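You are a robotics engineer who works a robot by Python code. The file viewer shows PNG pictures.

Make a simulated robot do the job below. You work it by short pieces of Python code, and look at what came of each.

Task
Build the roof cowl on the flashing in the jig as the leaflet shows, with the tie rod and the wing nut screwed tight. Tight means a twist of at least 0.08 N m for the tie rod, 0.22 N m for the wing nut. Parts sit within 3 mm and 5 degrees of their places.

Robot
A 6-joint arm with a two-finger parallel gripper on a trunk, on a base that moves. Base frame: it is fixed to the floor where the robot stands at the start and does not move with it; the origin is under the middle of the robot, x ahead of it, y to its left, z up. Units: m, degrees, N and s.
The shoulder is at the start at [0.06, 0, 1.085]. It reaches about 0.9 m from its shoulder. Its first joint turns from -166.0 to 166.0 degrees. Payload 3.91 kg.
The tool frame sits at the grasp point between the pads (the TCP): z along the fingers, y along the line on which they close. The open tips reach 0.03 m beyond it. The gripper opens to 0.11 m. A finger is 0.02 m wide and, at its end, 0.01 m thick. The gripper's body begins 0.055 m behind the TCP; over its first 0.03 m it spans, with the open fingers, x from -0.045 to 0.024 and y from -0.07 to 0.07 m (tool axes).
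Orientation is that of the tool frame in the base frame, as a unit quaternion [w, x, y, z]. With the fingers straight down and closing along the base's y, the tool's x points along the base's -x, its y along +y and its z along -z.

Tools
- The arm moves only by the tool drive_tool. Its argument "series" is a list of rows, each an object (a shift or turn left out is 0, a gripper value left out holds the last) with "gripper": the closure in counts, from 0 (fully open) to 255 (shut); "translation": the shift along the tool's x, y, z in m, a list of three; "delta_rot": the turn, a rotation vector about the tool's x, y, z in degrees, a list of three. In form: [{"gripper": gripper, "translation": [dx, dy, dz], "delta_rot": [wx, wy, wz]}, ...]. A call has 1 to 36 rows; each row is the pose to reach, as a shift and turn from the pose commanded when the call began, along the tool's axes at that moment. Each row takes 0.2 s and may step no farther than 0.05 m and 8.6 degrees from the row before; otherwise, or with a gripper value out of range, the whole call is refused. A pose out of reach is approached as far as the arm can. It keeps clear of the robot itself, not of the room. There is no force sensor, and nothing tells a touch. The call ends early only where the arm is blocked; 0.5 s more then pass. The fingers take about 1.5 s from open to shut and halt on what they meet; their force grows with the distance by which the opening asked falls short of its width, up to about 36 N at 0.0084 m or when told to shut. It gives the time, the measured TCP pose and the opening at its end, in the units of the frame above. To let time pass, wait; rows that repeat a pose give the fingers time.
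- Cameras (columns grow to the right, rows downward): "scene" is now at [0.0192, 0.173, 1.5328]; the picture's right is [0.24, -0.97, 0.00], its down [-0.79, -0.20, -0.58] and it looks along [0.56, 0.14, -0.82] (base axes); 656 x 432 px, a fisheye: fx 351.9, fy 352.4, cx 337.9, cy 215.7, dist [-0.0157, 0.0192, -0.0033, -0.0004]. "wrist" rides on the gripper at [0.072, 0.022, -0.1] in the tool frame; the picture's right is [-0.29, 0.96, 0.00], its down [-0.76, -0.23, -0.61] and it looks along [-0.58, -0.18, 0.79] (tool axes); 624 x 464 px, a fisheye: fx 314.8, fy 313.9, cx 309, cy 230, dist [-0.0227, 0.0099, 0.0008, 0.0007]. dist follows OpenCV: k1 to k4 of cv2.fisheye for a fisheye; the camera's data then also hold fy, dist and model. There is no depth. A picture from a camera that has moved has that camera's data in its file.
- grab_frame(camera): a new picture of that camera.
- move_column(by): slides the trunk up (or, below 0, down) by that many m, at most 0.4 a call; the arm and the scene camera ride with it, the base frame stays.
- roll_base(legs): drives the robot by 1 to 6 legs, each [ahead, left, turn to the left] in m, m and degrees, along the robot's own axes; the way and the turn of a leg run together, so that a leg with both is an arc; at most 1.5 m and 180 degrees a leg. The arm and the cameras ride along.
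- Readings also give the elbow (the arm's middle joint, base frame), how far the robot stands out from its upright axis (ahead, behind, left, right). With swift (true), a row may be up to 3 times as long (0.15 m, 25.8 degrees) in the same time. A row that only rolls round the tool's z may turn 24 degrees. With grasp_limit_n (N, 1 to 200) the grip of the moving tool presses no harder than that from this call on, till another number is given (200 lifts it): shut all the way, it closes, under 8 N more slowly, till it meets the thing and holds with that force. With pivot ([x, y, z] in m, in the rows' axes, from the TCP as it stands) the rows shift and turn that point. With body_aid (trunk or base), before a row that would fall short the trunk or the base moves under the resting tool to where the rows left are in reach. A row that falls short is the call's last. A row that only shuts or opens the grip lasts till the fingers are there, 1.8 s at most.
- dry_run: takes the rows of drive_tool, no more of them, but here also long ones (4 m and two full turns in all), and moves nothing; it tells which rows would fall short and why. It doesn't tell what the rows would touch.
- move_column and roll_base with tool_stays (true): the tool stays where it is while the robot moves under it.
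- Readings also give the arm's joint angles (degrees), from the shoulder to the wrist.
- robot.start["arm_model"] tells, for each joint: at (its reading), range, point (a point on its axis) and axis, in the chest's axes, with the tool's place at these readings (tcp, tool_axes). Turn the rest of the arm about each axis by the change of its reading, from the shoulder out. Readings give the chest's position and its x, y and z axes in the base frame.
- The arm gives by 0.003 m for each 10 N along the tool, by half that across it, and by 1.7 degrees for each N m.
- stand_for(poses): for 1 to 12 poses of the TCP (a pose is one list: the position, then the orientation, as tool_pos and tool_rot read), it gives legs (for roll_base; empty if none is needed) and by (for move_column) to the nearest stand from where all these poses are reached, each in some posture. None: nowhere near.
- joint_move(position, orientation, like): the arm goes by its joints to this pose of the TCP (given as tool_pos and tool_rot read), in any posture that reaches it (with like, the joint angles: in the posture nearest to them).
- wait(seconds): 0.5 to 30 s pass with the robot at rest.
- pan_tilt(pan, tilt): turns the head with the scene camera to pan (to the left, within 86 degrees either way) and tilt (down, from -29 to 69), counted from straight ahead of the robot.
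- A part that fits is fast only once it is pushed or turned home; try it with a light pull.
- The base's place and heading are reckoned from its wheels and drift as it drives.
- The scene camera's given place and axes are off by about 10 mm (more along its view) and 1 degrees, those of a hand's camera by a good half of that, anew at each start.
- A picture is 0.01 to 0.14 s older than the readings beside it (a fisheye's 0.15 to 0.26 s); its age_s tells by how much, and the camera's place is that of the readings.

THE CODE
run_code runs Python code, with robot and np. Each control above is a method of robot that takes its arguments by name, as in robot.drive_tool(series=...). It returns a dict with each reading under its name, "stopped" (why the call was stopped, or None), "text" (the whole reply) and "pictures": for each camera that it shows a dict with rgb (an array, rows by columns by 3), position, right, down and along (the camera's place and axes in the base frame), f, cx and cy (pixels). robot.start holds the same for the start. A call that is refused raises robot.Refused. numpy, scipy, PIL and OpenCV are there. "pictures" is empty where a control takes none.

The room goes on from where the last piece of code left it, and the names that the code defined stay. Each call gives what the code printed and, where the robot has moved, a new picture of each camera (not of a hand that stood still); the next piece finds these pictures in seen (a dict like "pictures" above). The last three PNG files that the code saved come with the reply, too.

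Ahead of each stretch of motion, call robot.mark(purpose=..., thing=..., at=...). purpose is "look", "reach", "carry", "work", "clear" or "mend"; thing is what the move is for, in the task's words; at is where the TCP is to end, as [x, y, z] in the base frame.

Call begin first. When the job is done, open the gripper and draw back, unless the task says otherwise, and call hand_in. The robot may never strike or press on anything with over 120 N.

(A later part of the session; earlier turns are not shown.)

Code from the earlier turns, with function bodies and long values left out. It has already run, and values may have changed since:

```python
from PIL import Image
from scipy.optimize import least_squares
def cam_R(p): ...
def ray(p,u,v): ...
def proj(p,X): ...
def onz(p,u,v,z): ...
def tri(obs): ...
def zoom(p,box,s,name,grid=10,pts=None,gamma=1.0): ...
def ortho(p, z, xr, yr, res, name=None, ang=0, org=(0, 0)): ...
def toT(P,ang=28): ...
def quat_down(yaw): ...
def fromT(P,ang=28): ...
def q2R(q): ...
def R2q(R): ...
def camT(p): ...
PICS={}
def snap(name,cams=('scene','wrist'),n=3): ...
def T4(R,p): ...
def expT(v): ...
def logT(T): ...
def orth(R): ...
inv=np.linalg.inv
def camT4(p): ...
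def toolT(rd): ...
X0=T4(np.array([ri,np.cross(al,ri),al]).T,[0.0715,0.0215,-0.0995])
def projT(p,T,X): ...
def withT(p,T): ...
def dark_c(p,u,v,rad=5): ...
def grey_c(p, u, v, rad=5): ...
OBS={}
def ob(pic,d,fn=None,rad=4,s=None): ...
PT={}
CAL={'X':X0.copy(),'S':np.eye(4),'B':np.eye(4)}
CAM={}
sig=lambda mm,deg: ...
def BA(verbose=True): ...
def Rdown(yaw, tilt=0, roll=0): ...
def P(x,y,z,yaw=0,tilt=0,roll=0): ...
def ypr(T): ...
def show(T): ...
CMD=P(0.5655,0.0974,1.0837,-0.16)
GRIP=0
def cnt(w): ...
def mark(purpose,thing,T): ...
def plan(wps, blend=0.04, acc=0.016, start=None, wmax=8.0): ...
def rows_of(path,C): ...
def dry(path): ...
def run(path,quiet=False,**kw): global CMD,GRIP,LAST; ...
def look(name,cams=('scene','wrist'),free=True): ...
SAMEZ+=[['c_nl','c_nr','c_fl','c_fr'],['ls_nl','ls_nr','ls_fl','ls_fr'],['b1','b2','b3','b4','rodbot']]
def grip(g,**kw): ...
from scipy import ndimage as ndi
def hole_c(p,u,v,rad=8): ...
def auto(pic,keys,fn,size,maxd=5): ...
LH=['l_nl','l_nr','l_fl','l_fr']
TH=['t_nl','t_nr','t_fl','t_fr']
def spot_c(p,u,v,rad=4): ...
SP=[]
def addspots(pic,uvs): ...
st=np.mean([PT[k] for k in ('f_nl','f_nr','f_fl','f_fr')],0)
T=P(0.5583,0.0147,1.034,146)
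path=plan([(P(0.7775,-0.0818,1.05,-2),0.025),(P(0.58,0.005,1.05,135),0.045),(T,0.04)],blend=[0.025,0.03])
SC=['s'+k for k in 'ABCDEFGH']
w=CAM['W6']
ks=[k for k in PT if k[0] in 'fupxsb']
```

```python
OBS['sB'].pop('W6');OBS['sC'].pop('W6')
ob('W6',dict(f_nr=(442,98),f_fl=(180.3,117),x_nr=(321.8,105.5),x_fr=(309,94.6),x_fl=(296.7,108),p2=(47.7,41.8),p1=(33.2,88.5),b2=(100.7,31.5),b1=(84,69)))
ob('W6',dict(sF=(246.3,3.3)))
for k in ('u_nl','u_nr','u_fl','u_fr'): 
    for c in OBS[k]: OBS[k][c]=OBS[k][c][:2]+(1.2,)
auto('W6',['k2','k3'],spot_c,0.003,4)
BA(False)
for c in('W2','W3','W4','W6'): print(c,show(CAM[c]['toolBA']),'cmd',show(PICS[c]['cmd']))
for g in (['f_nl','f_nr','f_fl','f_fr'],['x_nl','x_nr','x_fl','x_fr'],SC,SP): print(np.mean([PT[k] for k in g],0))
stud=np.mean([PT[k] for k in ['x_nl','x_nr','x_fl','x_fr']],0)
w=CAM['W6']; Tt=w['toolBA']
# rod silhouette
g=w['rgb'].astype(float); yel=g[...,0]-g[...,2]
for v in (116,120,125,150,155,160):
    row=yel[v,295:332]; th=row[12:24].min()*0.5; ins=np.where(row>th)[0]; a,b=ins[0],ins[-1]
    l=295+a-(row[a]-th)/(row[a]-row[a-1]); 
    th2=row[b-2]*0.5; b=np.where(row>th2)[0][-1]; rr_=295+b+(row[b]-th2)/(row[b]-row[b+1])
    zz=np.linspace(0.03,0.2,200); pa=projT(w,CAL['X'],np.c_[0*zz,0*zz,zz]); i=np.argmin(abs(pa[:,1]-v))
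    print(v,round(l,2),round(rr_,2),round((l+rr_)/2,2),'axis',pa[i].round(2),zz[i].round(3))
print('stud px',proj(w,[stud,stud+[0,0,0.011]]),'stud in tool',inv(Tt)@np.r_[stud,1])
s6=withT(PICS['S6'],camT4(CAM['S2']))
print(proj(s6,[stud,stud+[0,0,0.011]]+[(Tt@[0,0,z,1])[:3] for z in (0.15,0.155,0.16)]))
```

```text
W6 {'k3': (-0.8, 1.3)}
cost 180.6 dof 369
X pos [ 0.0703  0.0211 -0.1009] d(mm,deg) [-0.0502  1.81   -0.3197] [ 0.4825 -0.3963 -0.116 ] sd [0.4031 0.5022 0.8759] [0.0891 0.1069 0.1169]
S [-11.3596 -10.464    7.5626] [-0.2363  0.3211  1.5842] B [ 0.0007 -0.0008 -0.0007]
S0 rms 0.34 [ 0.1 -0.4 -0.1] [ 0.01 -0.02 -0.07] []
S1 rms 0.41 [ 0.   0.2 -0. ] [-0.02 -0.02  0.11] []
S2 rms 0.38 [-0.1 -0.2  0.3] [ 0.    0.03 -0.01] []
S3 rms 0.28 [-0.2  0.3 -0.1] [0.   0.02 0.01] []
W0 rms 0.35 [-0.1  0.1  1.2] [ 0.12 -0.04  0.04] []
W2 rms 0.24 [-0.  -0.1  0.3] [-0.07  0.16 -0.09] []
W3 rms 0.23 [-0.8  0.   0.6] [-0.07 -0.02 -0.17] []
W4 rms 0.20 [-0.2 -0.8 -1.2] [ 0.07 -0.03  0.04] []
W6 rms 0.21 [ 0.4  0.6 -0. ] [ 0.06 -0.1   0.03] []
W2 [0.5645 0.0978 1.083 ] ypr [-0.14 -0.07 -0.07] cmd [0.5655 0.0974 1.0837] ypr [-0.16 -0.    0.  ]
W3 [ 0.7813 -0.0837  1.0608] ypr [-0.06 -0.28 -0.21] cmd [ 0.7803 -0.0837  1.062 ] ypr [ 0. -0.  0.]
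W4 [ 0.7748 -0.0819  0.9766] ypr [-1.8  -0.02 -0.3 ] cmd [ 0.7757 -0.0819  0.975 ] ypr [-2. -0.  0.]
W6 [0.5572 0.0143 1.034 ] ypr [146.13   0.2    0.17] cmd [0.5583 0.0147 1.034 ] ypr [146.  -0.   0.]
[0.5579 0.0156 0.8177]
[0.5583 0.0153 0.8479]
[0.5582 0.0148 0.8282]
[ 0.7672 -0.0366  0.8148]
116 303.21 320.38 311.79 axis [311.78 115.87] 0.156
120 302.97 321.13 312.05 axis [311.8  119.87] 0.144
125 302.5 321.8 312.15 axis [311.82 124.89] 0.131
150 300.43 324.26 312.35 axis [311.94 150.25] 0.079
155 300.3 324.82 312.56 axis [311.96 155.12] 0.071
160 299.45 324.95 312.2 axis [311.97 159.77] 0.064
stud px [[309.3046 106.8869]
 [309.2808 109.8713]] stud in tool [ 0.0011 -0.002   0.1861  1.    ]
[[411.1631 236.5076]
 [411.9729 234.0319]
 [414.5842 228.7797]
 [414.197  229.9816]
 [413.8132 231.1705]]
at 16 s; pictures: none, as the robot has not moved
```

```python
T=CMD@expT([0.0010,-0.0019,0,0,0,0]); print(show(T))
AX=T[:2,3].copy()
T1=P(*AX,1.018,146); T2=P(*AX,1.007,146)
mark('carry','tie rod',T2)
run(plan([(T1,0.012),(T2,0.004)],blend=0.003)); look('7')
def pnp(pic,verbose=True):
    # camera pose from the known landmarks of this picture, with the readings as a weak prior
    p=PICS[pic]; ks=[k for k in OBS if pic in OBS[k] and k in PT]
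    Xs=np.array([PT[k] for k in ks]); o=np.array([OBS[k][pic] for k in ks]); X=CAL['X']
    def res(x):
        Tt=p['cmd']@expT(x); e=((projT(p,Tt@X,Xs)-o[:,:2])/o[:,2:]).ravel() if len(ks) else np.zeros(0)
        e=np.sign(e)*np.sqrt(8*(np.sqrt(1+e*e/4)-1))
        return np.r_[e,logT(inv(p['tool'])@Tt)/sig(0.8,0.12),logT(inv(Tt@X0)@camT4(p))/sig(1.0,0.15)]
    s=least_squares(res,np.zeros(6),x_scale=1e-3); Tt=p['cmd']@expT(s.x)
    CAM[pic]=withT(p,Tt@X); CAM[pic]['toolBA']=Tt
    if len(ks):
        e=proj(CAM[pic],Xs)-o[:,:2]
        if verbose: print(pic,'n',len(ks),'rms %.2f'%np.sqrt((e**2).mean()),[(k,ee.round(1).tolist()) for k,ee in zip(ks,e) if abs(ee).max()>1])
    if verbose: print('  true',show(Tt),'true-cmd mm',np.round((Tt[:3,3]-p['cmd'][:3,3])*1e3,1))
    return Tt
def hidden(pic,X):
    # is this point behind the gripper's body or fingers?
    w=CAM[pic]; u,v=proj(w,X)[0]
    if v>232+(540-u)*0.2 and 75<u<600: return True
    Tt=camT4(w)@inv(CAL['X']); c=CAL['X'][:3,3]; x=(inv(Tt)@np.r_[X,1])[:3]; hw=w.get('w',0.11)/2
    S=c+np.linspace(0,1,400)[:,None]*(x-c)
    return bool(((abs(S[:,0])<0.014)&(abs(S[:,1])>hw-0.003)&(abs(S[:,1])<hw+np.where(S[:,2]<0.012,0.024,0.014))&(S[:,2]<0.034)).any())
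def vis(pic,keys): return [k for k in keys if k in PT and not hidden(pic,PT[k])]
auto('W7',vis('W7',SC),grey_c,0.005); auto('W7',['t_nl'],hole_c,0.0075); auto('W7',['k2','k3'],spot_c,0.003,4)
Tt=pnp('W7'); w=CAM['W7']
print('stud in tool',inv(Tt)@np.r_[stud,1])
zoom(w,(270,80,350,160),12,'a.png',pts=proj(w,[PT[k] for k in ('x_nl','x_nr','x_fl','x_fr')]+[stud]))
zoom(PICS['S7'],(390,200,440,260),14,'b.png')
```

```text
[0.5602 0.0157 1.034 ] ypr [146.  -0.   0.]
t 17.6 rows 5 cmd [0.5602 0.0157 1.007 ] ypr [146.  -0.   0.] err mm [-0.6 -0.7  0.4] deg [-0.1   0.06  0.16] w 0.0144 J [14.7, 19.3, 0.0, 107.6, 0.0, 53.1, -160.9] trunk 0.065 
cam-read err mm [-1.4 -0.5  0.6] [0.22 0.1  0.19]
W7 {'sA': (-1.0, -2.1), 'sD': (0.3, -1.8), 'sE': (0.2, -1.1), 'sG': (-1.3, -1.2)}
W7 {'t_nl': (-2.0, -1.5)}
W7 {'k3': (0.7, -0.4)}
W7 n 6 rms 0.17 []
  true [0.559  0.015  1.0095] ypr [146.1    0.15   0.06] true-cmd mm [-1.2 -0.7  2.5]
stud in tool [-0.0003 -0.0001  0.1616  1.    ]
at 18 s; pictures: scene, wrist, a.png, b.png
```

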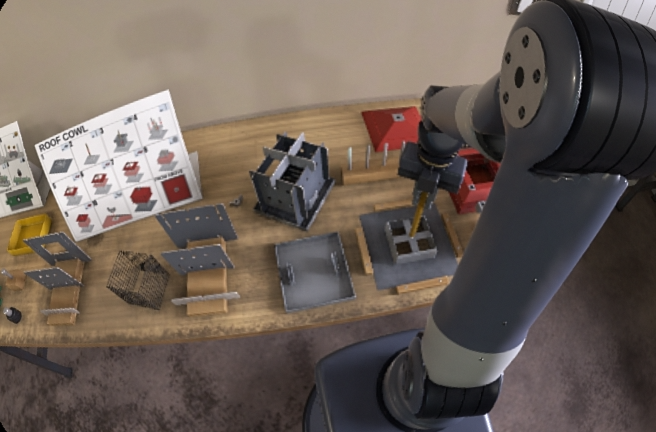

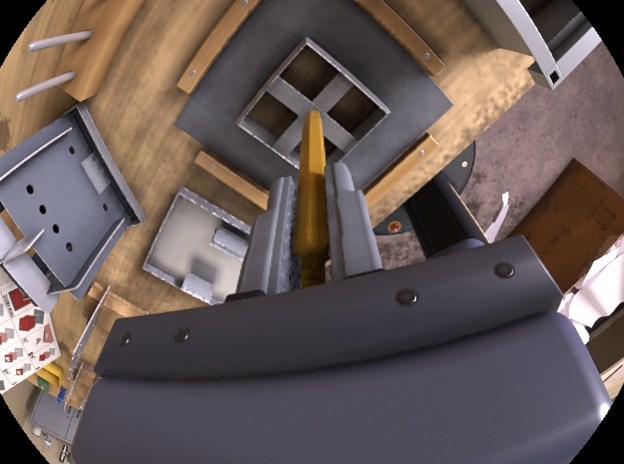

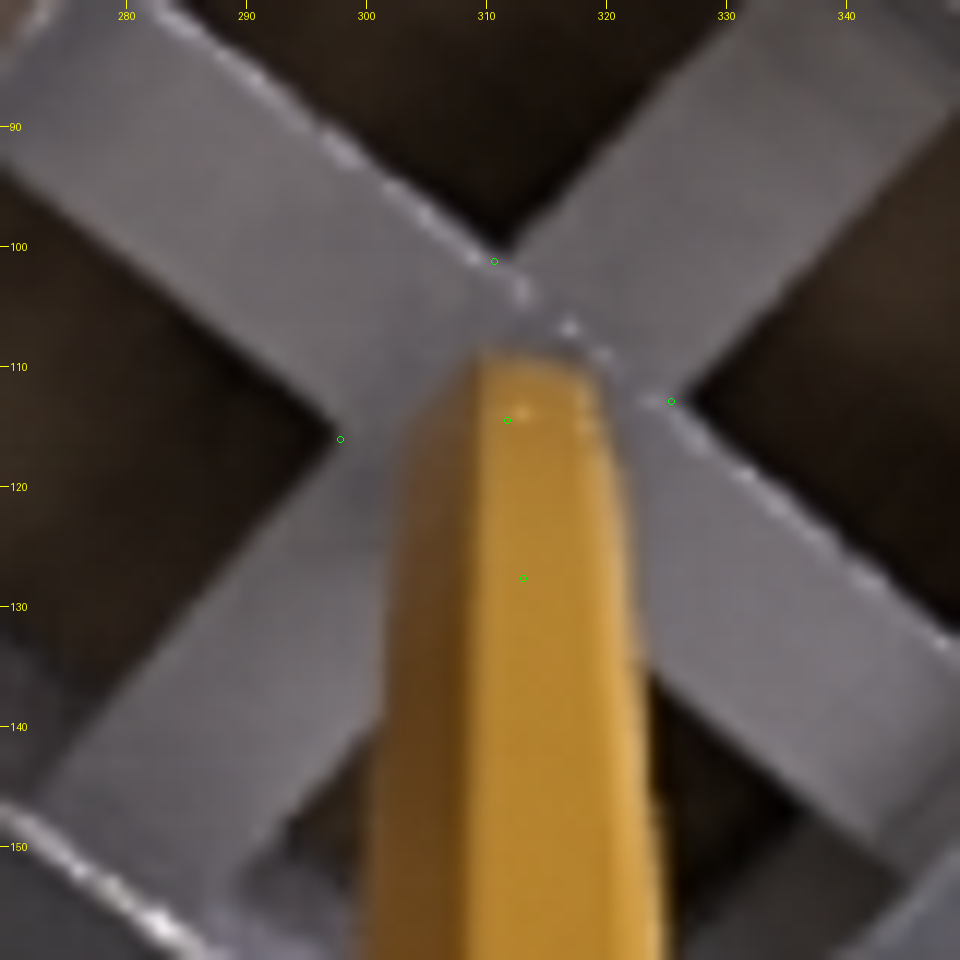

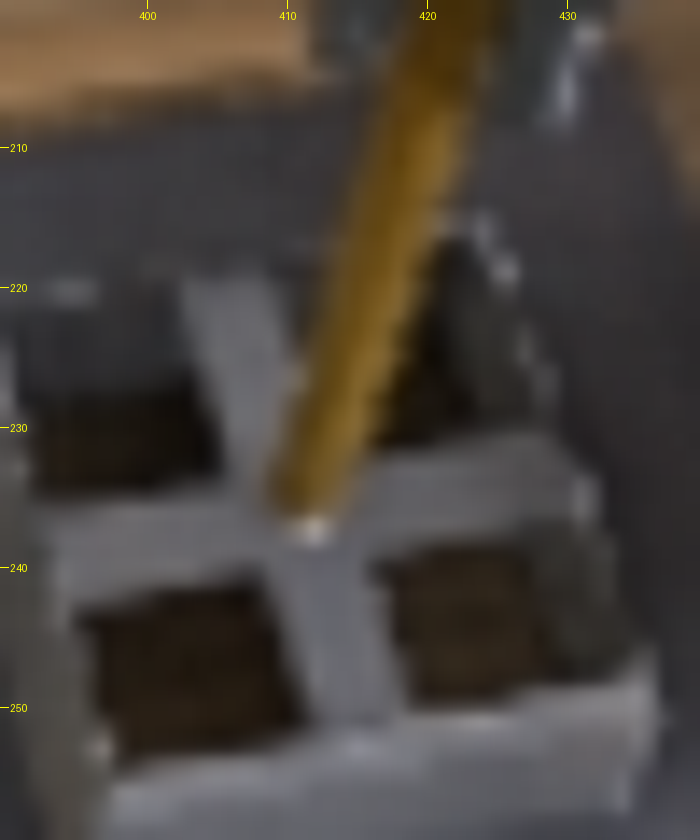

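```python
def rollpath(deg,g=None,step=22.0,g_end=None):
    # pure roll about the tool's z (positive: clockwise seen from above), easing in and out
    a=abs(deg); n=int(np.ceil(a/step+1.2)); w=np.ones(n); w[0]=w[-1]=0.45
    if n>4: w[1]=w[-2]=0.9
    c=np.cumsum(w)/w.sum()*deg
    return [(CMD@expT([0,0,0,0,0,np.radians(x)]),GRIP if g is None else g) for x in c]
def locate(pic,extra=()):
    auto(pic,vis(pic,SC),grey_c,0.005); auto(pic,vis(pic,[k for k in list(TH)+list(LH) if k in STATIC]),hole_c,0.0075); auto(pic,vis(pic,SP),spot_c,0.003,3.5)
    return pnp(pic)
STATIC=set(TH+LH)
mark('work','tie rod',CMD)
run(rollpath(328),grasp_limit_n=22); look('8')
Tt=locate('W8'); w=CAM['W8']
print('stud in tool',inv(Tt)@np.r_[stud,1])
zoom(w,(270,80,350,290),7,'a.png',pts=proj(w,[PT[k] for k in ('x_nl','x_nr','x_fl','x_fr')]+[stud]))
zoom(PICS['S8'],(390,200,440,260),14,'b.png')
```

```text
t 21.3 rows 17 cmd [0.5602 0.0157 1.007 ] ypr [178.  -0.   0.] err mm [-0.9  1.3 -0.3] deg [-0.05  0.25  0.02] w 0.0146 J [14.6, 19.5, 0.0, 107.5, 0.0, 53.1, 167.1] trunk 0.065 
cam-read err mm [-0.4 -0.9 -1.2] [0.11 0.41 0.24]
W8 {'sG': (3.9, 1.6), 'sH': (-2.9, -2.4)}
W8 {}
W8 {'k7': (-1.9, -2.5)}
W8 n 3 rms 2.67 [('sG', [-5.7, -3.0])]
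  true [0.5582 0.0157 1.0067] ypr [177.86   0.39   0.16] true-cmd mm [-1.9 -0.  -0.3]
stud in tool [ 0.0012 -0.      0.1588  1.    ]
at 21 s; pictures: scene, wrist, a.png, b.png
```

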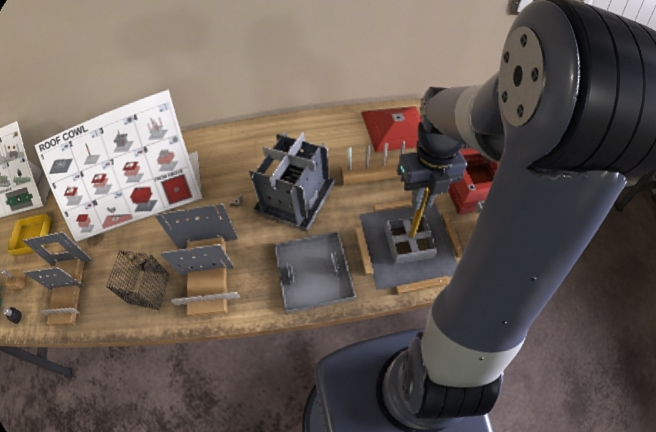

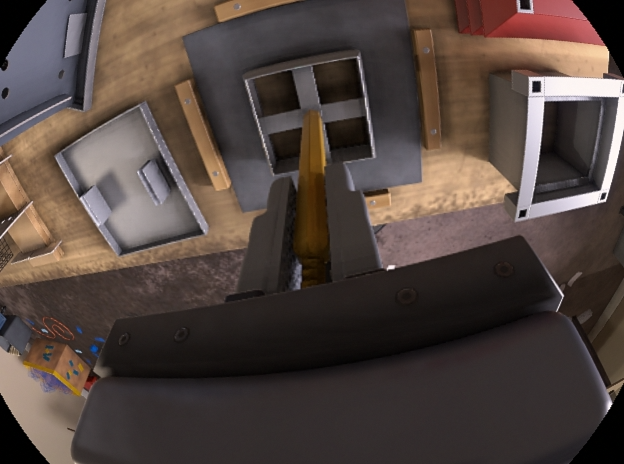

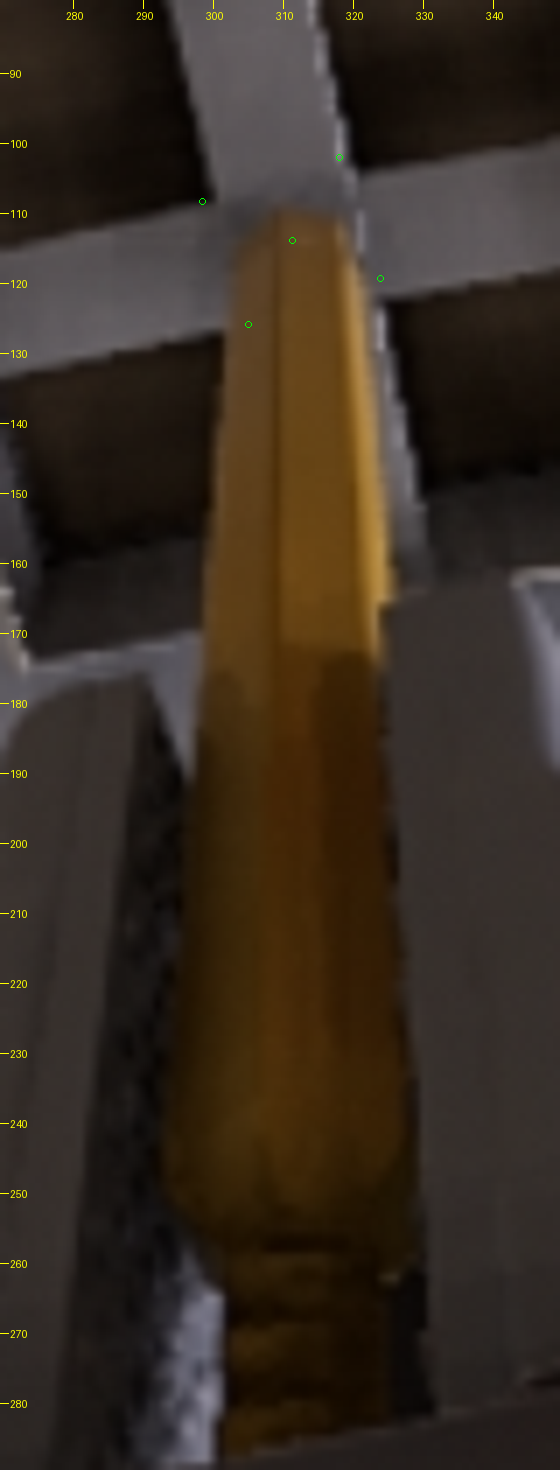

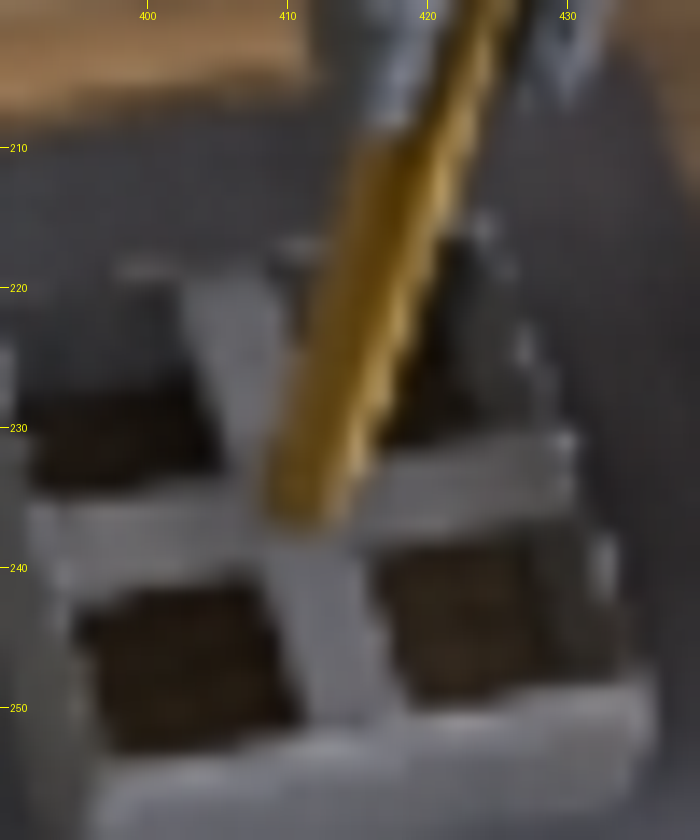

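```python
def screw_c(p,u,v,rad=4):
    c=p['rgb'].astype(np.float32); g=(c[...,2]+2)/(c[...,0]+2)
    R=9; iu,iv=int(round(u)),int(round(v)); r0=rad*0.55
    best=None; ang=np.linspace(0,2*np.pi,16,endpoint=False); gs=ndi.gaussian_filter(g,0.7)
    for dv in range(-R,R+1):
        for du in range(-R,R+1):
            ring=ndi.map_coordinates(gs,[iv+dv+1.75*r0*np.sin(ang),iu+du+1.75*r0*np.cos(ang)],order=1,mode='nearest')
            sc=ndi.map_coordinates(gs,[iv+dv+0.4*r0*np.sin(ang[::4]),iu+du+0.4*r0*np.cos(ang[::4])],order=1,mode='nearest').mean()-np.percentile(ring,85)
            if best is None or sc>best[0]: best=(sc,iu+du,iv+dv)
    if best[0]<0.06: raise ValueError
    u,v=best[1:]
    for it in range(3):
        iu,iv=int(round(u)),int(round(v)); Y,X=np.mgrid[iv-rad-1:iv+rad+2,iu-rad-1:iu+rad+2]
        w=ndi.map_coordinates(g,[Y,X],order=0,mode='nearest'); d=np.hypot(X-u,Y-v); m=d<=max(1.5*r0,2.6)
        hi=np.percentile(w[d<=max(r0*0.8,1.2)],60); lo=np.percentile(w[(d>1.4*r0)&(d<2*r0+0.5)],50)
        ww=np.clip((w-lo)/(hi-lo)-0.2,0,0.7)*m; u,v=(ww*X).sum()/ww.sum(),(ww*Y).sum()/ww.sum()
    return (round(float(u),2),round(float(v),2))
def clear(pic):
    for k in OBS: OBS[k].pop(pic,None)
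def locate(pic,spots=True):
    clear(pic); CAM[pic]=withT(PICS[pic],PICS[pic]['tool']@CAL['X'])
    auto(pic,vis(pic,[k for k in SC if k in STATIC]),screw_c,0.006,9); auto(pic,vis(pic,[k for k in TH+LH if k in STATIC]),hole_c,0.0075,8)
    Tt=pnp(pic,not spots)
    if spots:
        auto(pic,vis(pic,SP),spot_c,0.003,1.5); Tt=pnp(pic)
    return Tt
STATIC|=set(SC)
for c in('W6','W7','W8'):
    keep={k:OBS[k][c] for k in OBS if c in OBS[k] and k[0] in 'fxpb'}
    Tt=locate(c); print('stud in tool',inv(Tt)@np.r_[stud,1])
    for k in keep: OBS[k][c]=keep[k]
w=CAM['W8']
zoom(w,(160,0,624,240),3,'a.png',pts=proj(w,[PT[k] for k in PT if k[0] in 'xsftl']),grid=20)
```

```text
W6 {'sA': (-0.4, -0.1), 'sD': (-0.4, 0.1), 'sE': (-0.5, 0.4), 'sG': (-0.6, 0.2)}
W6 {'t_nl': (-0.2, 0.4)}
W6 {'k3': (0.0, 0.2), 'k4': (0.0, 0.1)}
W6 n 7 rms 0.10 []
  true [0.5571 0.0143 1.0339] ypr [146.14   0.18   0.17] true-cmd mm [-1.2 -0.4 -0.1]
stud in tool [ 0.0011 -0.0021  0.186   1.    ]
W7 {'sA': (-1.0, -2.0), 'sD': (0.2, -1.7), 'sE': (0.2, -1.0), 'sG': (-1.5, -1.2)}
W7 {'t_nl': (-2.0, -1.5)}
W7 {'k3': (0.0, 0.3)}
W7 n 6 rms 0.17 []
  true [0.5589 0.0149 1.0095] ypr [146.11   0.14   0.06] true-cmd mm [-1.3 -0.8  2.5]
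stud in tool [-0.0003 -0.0001  0.1616  1.    ]
W8 {'sD': (-2.1, -8.7)}
W8 {}
W8 {}
W8 n 1 rms 3.63 [('sD', [0.2, 5.1])]
  true [0.5566 0.0164 1.0068] ypr [178.22   0.55  -0.05] true-cmd mm [-3.6  0.7 -0.2]
stud in tool [0.0033 0.0012 0.1589 1.    ]
at 21 s; pictures: a.png
```

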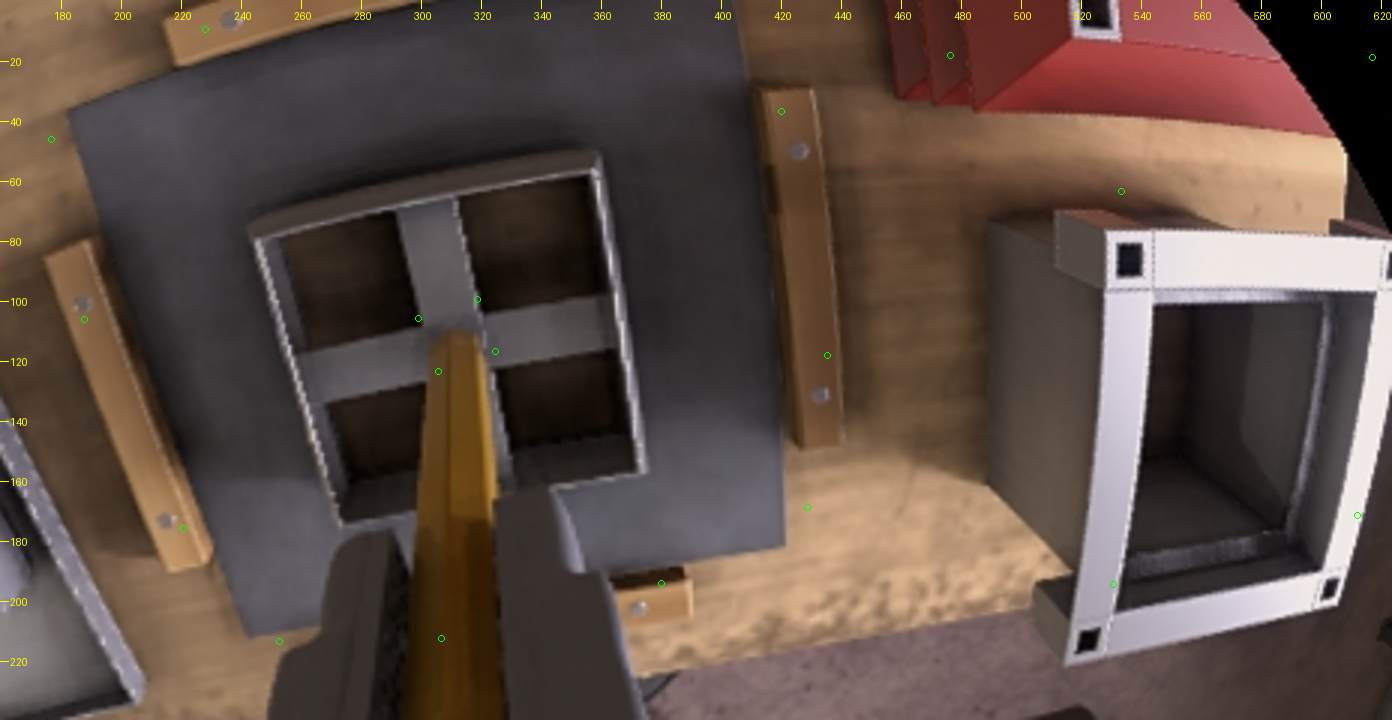

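```python
import time
print(PICS['W8']['read'],PICS['W8']['age_s'],PICS['W7']['read'])
time.sleep(0.6)
look('9'); print(PICS['W9']['read'],PICS['W9']['age_s'])
Tt=locate('W9'); print('stud in tool',inv(Tt)@np.r_[stud,1])
w=CAM['W9']
zoom(w,(160,0,624,240),3,'a.png',pts=proj(w,[PT[k] for k in PT if k[0] in 'xsftl']),grid=20)
```

```text
{'stopped': None, 'text': 'taken', 'taken': ''} 0.224 {'stopped': None, 'text': 'taken', 'taken': ''}
cam-read err mm [-0.4 -0.9 -1.2] [0.11 0.41 0.24]
{'stopped': None, 'text': 'taken', 'taken': ''} 0.224
W9 {'sD': (-2.1, -8.7)}
W9 {}
W9 {}
W9 n 1 rms 3.63 [('sD', [0.2, 5.1])]
  true [0.5566 0.0164 1.0068] ypr [178.22   0.55  -0.05] true-cmd mm [-3.6  0.7 -0.2]
stud in tool [0.0033 0.0012 0.1589 1.    ]
at 21 s; pictures: a.png
```

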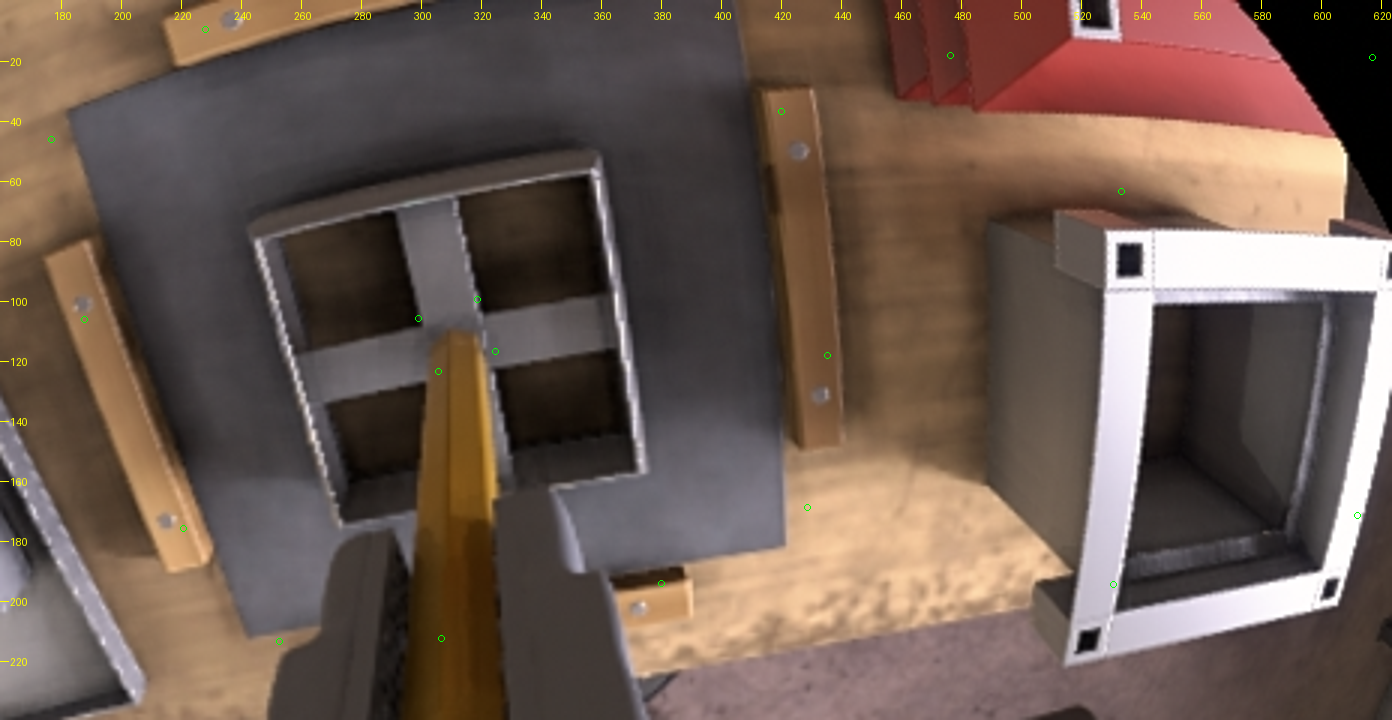

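```python
def pnp(pic,verbose=True):
    p=PICS[pic]; ks=[k for k in OBS if pic in OBS[k] and k in PT]
    Xs=np.array([PT[k] for k in ks]); o=np.array([OBS[k][pic] for k in ks]); X=CAL['X']; lag=p.get('lag',np.zeros(6))
    def res(x):
        Tt=p['cmd']@expT(x[:6]); e=((projT(p,Tt@X,Xs)-o[:,:2])/o[:,2:]).ravel() if len(ks) else np.zeros(0)
        e=np.sign(e)*np.sqrt(8*(np.sqrt(1+e*e/4)-1)); Te=Tt@expT(-x[6]*lag)
        return np.r_[e,logT(inv(p['tool'])@Te)/sig(0.8,0.13),logT(inv(Te@X0)@camT4(p))/sig(1.0,0.17),(x[6]-1)/0.7]
    s=least_squares(res,np.r_[lag,1],x_scale=np.r_[[1e-3]*6,1]); Tt=p['cmd']@expT(s.x[:6])
    CAM[pic]=withT(p,Tt@X); CAM[pic]['toolBA']=Tt
    if len(ks):
        e=proj(CAM[pic],Xs)-o[:,:2]
        if verbose: print(pic,'n',len(ks),'rms %.2f'%np.sqrt((e**2).mean()),[(k,ee.round(1).tolist()) for k,ee in zip(ks,e) if abs(ee).max()>1])
    if verbose: print('  true',show(Tt),'true-cmd mm',np.round((Tt[:3,3]-p['cmd'][:3,3])*1e3,1))
    return Tt
def locate(pic,spots=True):
    clear(pic); CAM[pic]=withT(PICS[pic],PICS[pic]['tool']@expT(PICS[pic].get('lag',np.zeros(6)))@CAL['X'])
    auto(pic,vis(pic,[k for k in SC if k in STATIC]),screw_c,0.006,9); auto(pic,vis(pic,[k for k in TH+LH if k in STATIC]),hole_c,0.0075,8)
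    Tt=pnp(pic,not spots)
    if spots:
        auto(pic,vis(pic,SP),spot_c,0.003,1.5); Tt=pnp(pic)
    return Tt
clear('W8'); PICS['W9']['lag']=np.r_[0,0,0,0,0,np.radians(-4.5)]
Tt=locate('W9'); print('stud in tool',inv(Tt)@np.r_[stud,1])
print(LAST['pictures']['wrist']['age_s'],seen['wrist']['age_s'])
```

```text
W9 {'sC': (-1.6, 0.5), 'sD': (-1.6, 0.3), 'sE': (-1.2, -0.1), 'sG': (-0.9, 1.5), 'sH': (-0.1, 1.0)}
W9 {'t_nl': (-0.6, 2.6), 't_nr': (-0.4, 3.1), 't_fl': (0.3, 2.2)}
W9 {'k6': (0.2, 0.4), 'k7': (0.3, -0.1)}
W9 n 10 rms 0.15 []
  true [0.5595 0.0155 1.0051] ypr [-177.14    0.3    -0.09] true-cmd mm [-0.7 -0.2 -1.9]
stud in tool [-0.0004  0.0004  0.1572  1.    ]
Traceback (most recent call last):
  File "code26", line 25, in <module>
    print(LAST['pictures']['wrist']['age_s'],seen['wrist']['age_s'])
          ~~~~~~~~~~~~~~~~^^^^^^^^^
KeyError: 'wrist'
at 21 s; pictures: none, as the robot has not moved
```

```python
def hold(path,n=1): return path+[path[-1]]*n
def stroke(back=300,fwd=300,feed=0.0015,drop=0.0,wopen=0.026,still=True,gclose=255,**kw):
    global CMD
    C0=CMD.copy(); path=[(C0,cnt(wopen))]
    CMD=C0; p=rollpath(-back,cnt(wopen)); 
    if drop: p[-1]=(p[-1][0]@expT([0,0,drop,0,0,0]),p[-1][1]); p.insert(-1,(p[-1][0]@expT([0,0,-drop,0,0,np.radians(4)]),p[-1][1]))
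    path+=p; C1=p[-1][0]; path.append((C1,gclose)); CMD=C0
    run(path,quiet=True,**kw)
    if LAST['stopped']: return
    print('regrip w',LAST['grip_width'])
    C2=C1@expT([0,0,feed,0,0,np.radians(8)]); CMD=C2; p=[(C2,gclose)]+rollpath(fwd-8,gclose); CMD=C1
    return run(hold(p) if still else p)
mark('work','tie rod',CMD)
stroke(drop=0.002); look('10')
Tt=locate('W10'); w=CAM['W10']; print('stud in tool',inv(Tt)@np.r_[stud,1])
zoom(w,(270,80,350,290),7,'a.png',pts=proj(w,[PT[k] for k in ('x_nl','x_nr','x_fl','x_fr')]+[stud]))
zoom(PICS['S10'],(390,200,440,260),14,'b.png')
```

```text
regrip w 0.0145
t 29.8 rows 17 cmd [0.5602 0.0157 1.0035] ypr [178.  -0.   0.] err mm [-1.1 -0.5  0.3] deg [ 0.    0.   -0.12] w 0.0145 J [14.7, 19.7, 0.0, 107.7, 0.0, 52.5, 167.3] trunk 0.065 
cam-read err mm [-0.7 -0.4  0.8] [ 0.06  0.22 -0.01]
W10 {}
W10 {}
W10 {}
  true [0.5593 0.0153 1.0039] ypr [177.92   0.09  -0.02] true-cmd mm [-0.8 -0.5  0.4]
stud in tool [-0.0008  0.      0.156   1.    ]
at 30 s; pictures: scene, wrist, a.png, b.png
```

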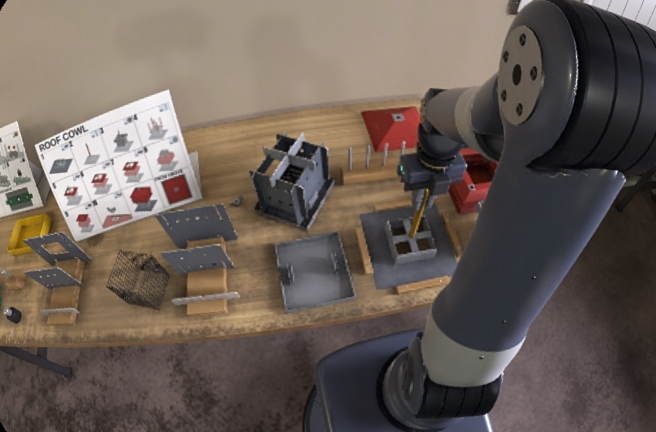

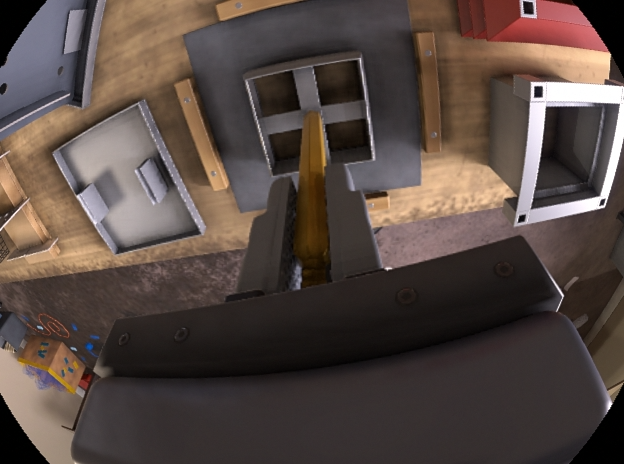

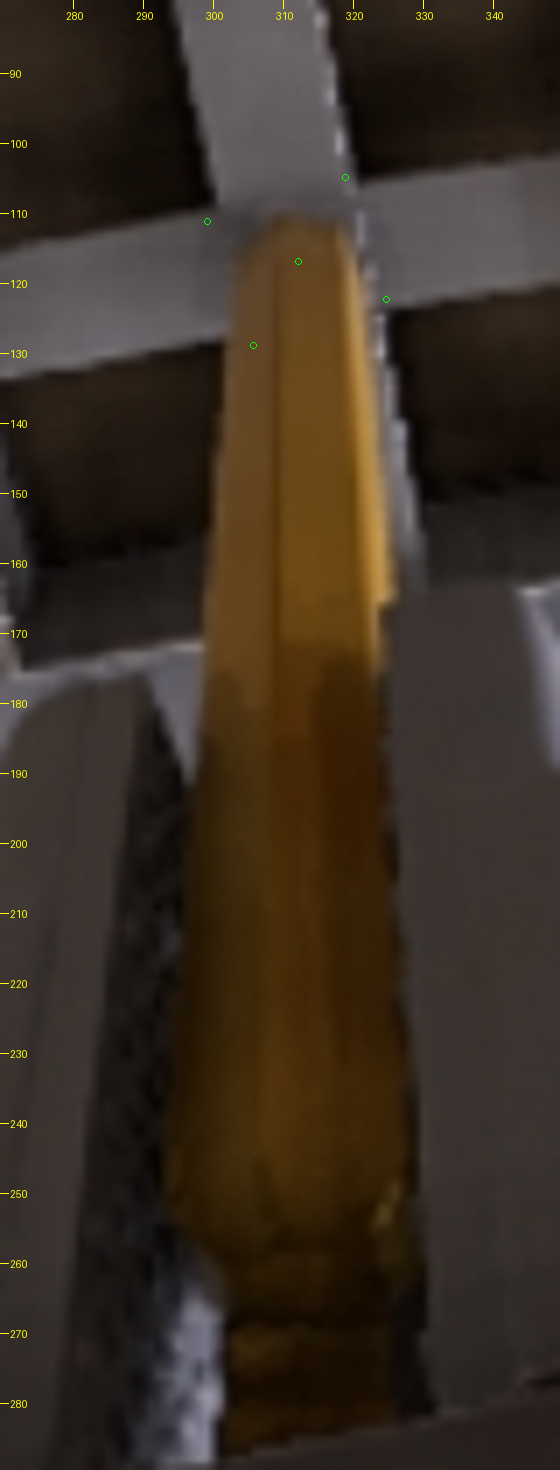

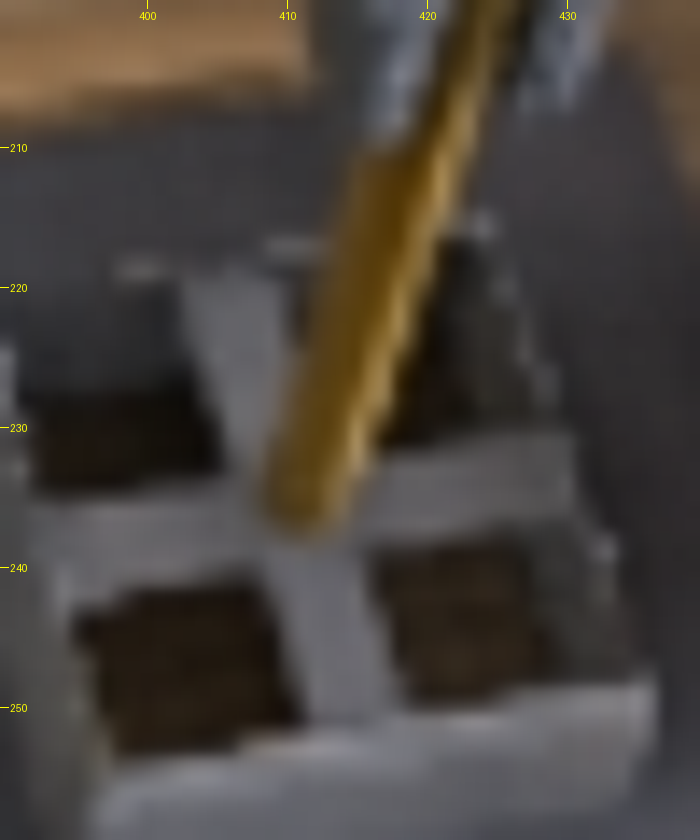

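```python
LAST=robot.wait(seconds=0.5); print(LAST['text'])
look('11')
Tt=locate('W11'); w=CAM['W11']; print('stud in tool',inv(Tt)@np.r_[stud,1])
zoom(w,(270,80,350,290),7,'a.png',pts=proj(w,[PT[k] for k in ('x_nl','x_nr','x_fl','x_fr')]+[stud]))
```

```text
t: 30.3
tool_pos: [0.4865, 0.276, 1.0038]
tool_rot: [0.0, 0.974, 0.225, 0.0]
grip_width: 0.0145
joint angles: [14.6, 19.7, 0.0, 107.7, 0.0, 52.5, 167.1]
elbow: [0.2437, 0.2203, 1.4378]
trunk travel left (down, up): [-0.525, 0.065]
robot x, y, heading: [0.1016, 0.1682, 27.8]
stands out: [0.491, 0.296, 0.296, 0.296]
chest position: [0.1003, 0.1709, 1.0865]
chest axes: [[0.8843, 0.467, -0.0003], [-0.467, 0.8843, -0.0003], [0.0001, 0.0004, 1.0]]
head pan, tilt: [-10.0, 56.1]
cam-read err mm [-0.7 -0.3  0.8] [0.05 0.22 0.12]
W11 {'sC': (0.2, 0.2), 'sD': (-0.1, 0.3), 'sE': (-0.3, -0.3), 'sG': (0.7, 0.1), 'sH': (0.8, -0.2)}
W11 {'t_nl': (1.0, 0.5), 't_nr': (0.7, 0.8), 't_fl': (1.2, 0.4)}
W11 {'k6': (0.3, -0.2), 'k7': (0.3, 0.0)}
W11 n 10 rms 0.13 []
  true [0.5594 0.0153 1.0028] ypr [177.99   0.11  -0.09] true-cmd mm [-0.8 -0.4 -0.7]
stud in tool [-0.0008  0.0003  0.1549  1.    ]
at 30 s; pictures: scene, wrist, a.png
```

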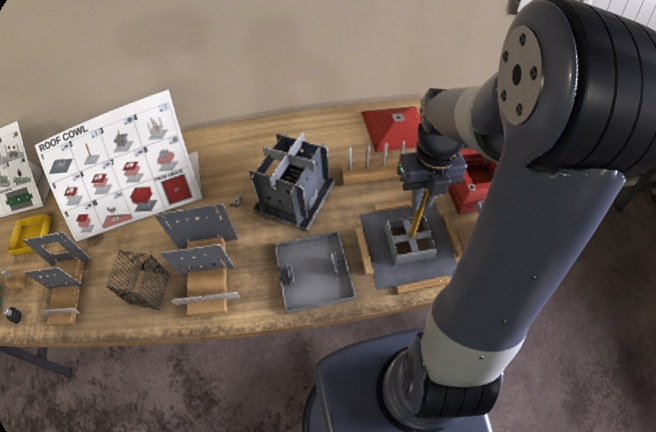

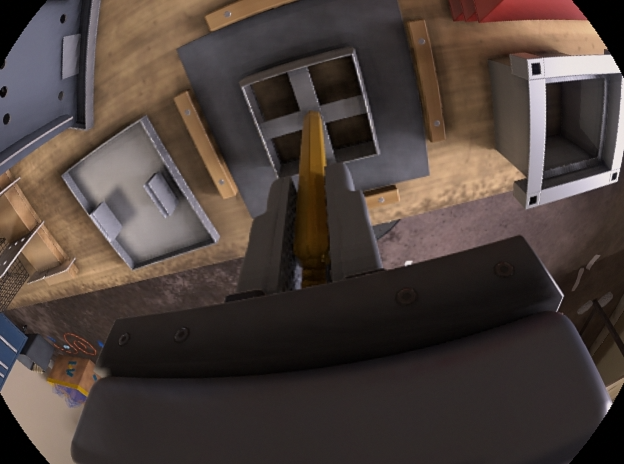

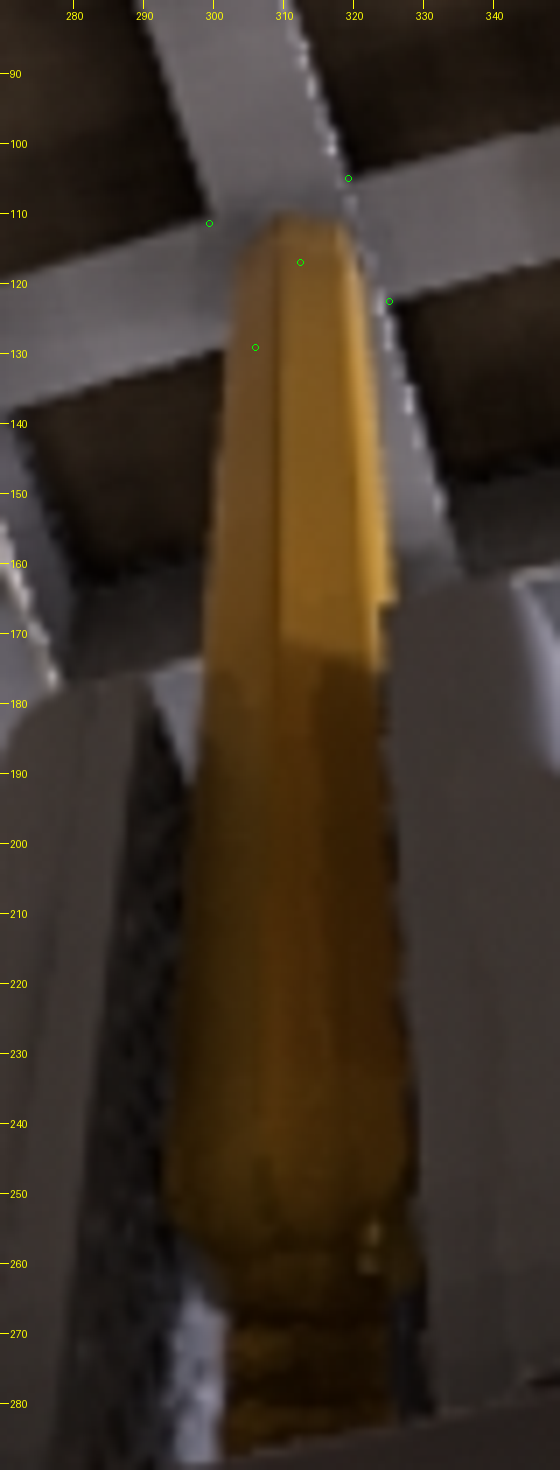

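```python
def still(name,cams=('scene','wrist')):
    global LAST
    LAST=robot.wait(seconds=0.5); look(name,cams)
clear('W10')
mark('work','tie rod',CMD)
stroke(drop=0.0,feed=0.0025,still=False); still('12')
Tt=locate('W12'); w=CAM['W12']; print('stud in tool',inv(Tt)@np.r_[stud,1])
def side(pics,box,s,name,gamma=0.8):
    ims=[]
    for c in pics:
        zoom(PICS[c],box,s,name,gamma=gamma); ims.append(np.array(Image.open(name)))
    Image.fromarray(np.hstack(ims)).save(name)
side(['W9','W11','W12'],(280,90,345,290),7,'a.png')
```

```text
regrip w 0.0145
t 38.6 rows 16 cmd [0.5602 0.0157 1.001 ] ypr [178.  -0.   0.] err mm [-1.4 -0.1  0.9] deg [0.   0.   0.02] w 0.0145 J [14.7, 19.9, 0.0, 107.9, 0.1, 52.1, 167.0] trunk 0.065 
cam-read err mm [-0.9 -0.4  1.5] [0.09 0.04 0.13]
W12 {'sC': (0.5, 1.3), 'sD': (0.3, 1.3), 'sE': (0.1, 1.0), 'sG': (0.3, 1.3), 'sH': (0.6, 1.2)}
W12 {'t_nl': (0.6, 1.6), 't_nr': (0.3, 1.9), 't_fl': (0.8, 1.7)}
W12 {'k6': (0.3, -0.2), 'k7': (0.3, 0.1)}
W12 n 10 rms 0.15 []
  true [0.5598 0.0153 1.0011] ypr [178.02  -0.04  -0.1 ] true-cmd mm [-0.4 -0.5  0.1]
stud in tool [-0.0016  0.0003  0.1533  1.    ]
at 39 s; pictures: scene, wrist, a.png
```

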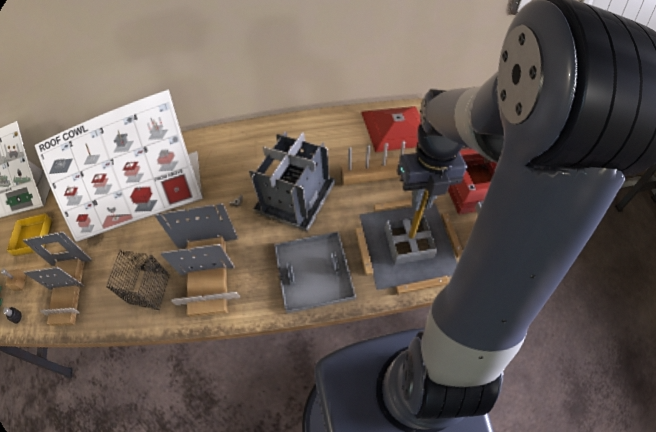

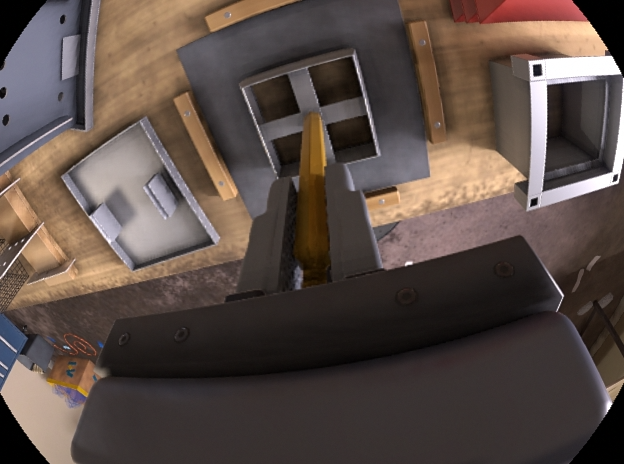

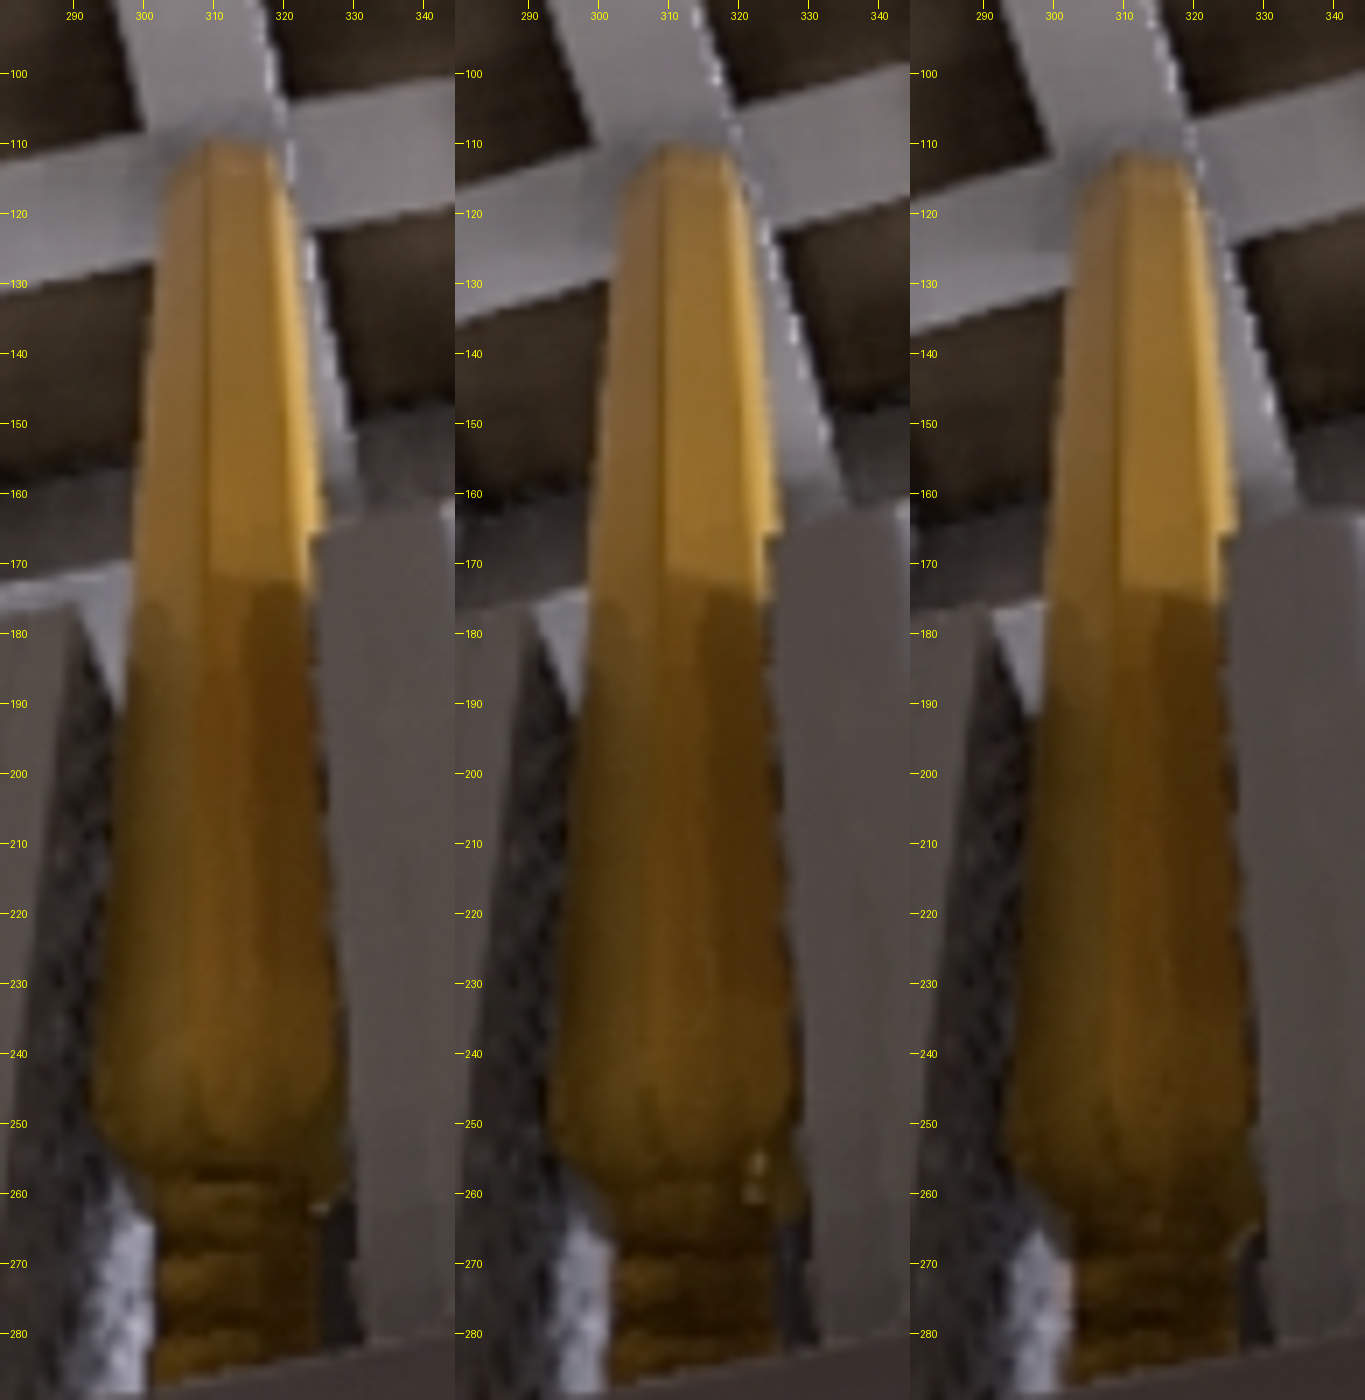

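```python
mark('work','tie rod',CMD)
stroke(drop=0.0005,feed=0.001,still=False); still('13')
Tt=locate('W13'); w=CAM['W13']; print('stud in tool',inv(Tt)@np.r_[stud,1])
side(['W11','W12','W13'],(280,90,345,290),7,'a.png')
```

```text
regrip w 0.0145
t 48.0 rows 16 cmd [0.5602 0.0157 0.9995] ypr [178.  -0.   0.] err mm [-0.7  0.3  1.2] deg [ 0.11 -0.03  0.02] w 0.0145 J [14.6, 20.2, 0.0, 108.2, 0.0, 51.6, 167.2] trunk 0.065 
cam-read err mm [-0.7 -0.8  1.2] [-0.01  0.05  0.34]
W13 {'sC': (-1.1, 1.1), 'sD': (-1.8, 1.0), 'sE': (-2.1, -0.1), 'sG': (-0.3, 0.3), 'sH': (-0.3, -0.4)}
W13 {'t_nl': (0.7, 0.9), 't_nr': (0.7, 0.8), 't_fl': (0.7, 0.1)}
W13 {'k6': (0.2, -0.2), 'k7': (0.1, -0.1)}
W13 n 10 rms 0.15 []
  true [0.5594 0.0152 0.9987] ypr [178.08   0.03  -0.09] true-cmd mm [-0.8 -0.5 -0.8]
stud in tool [-0.001   0.0001  0.1508  1.    ]
at 48 s; pictures: scene, wrist, a.png
```

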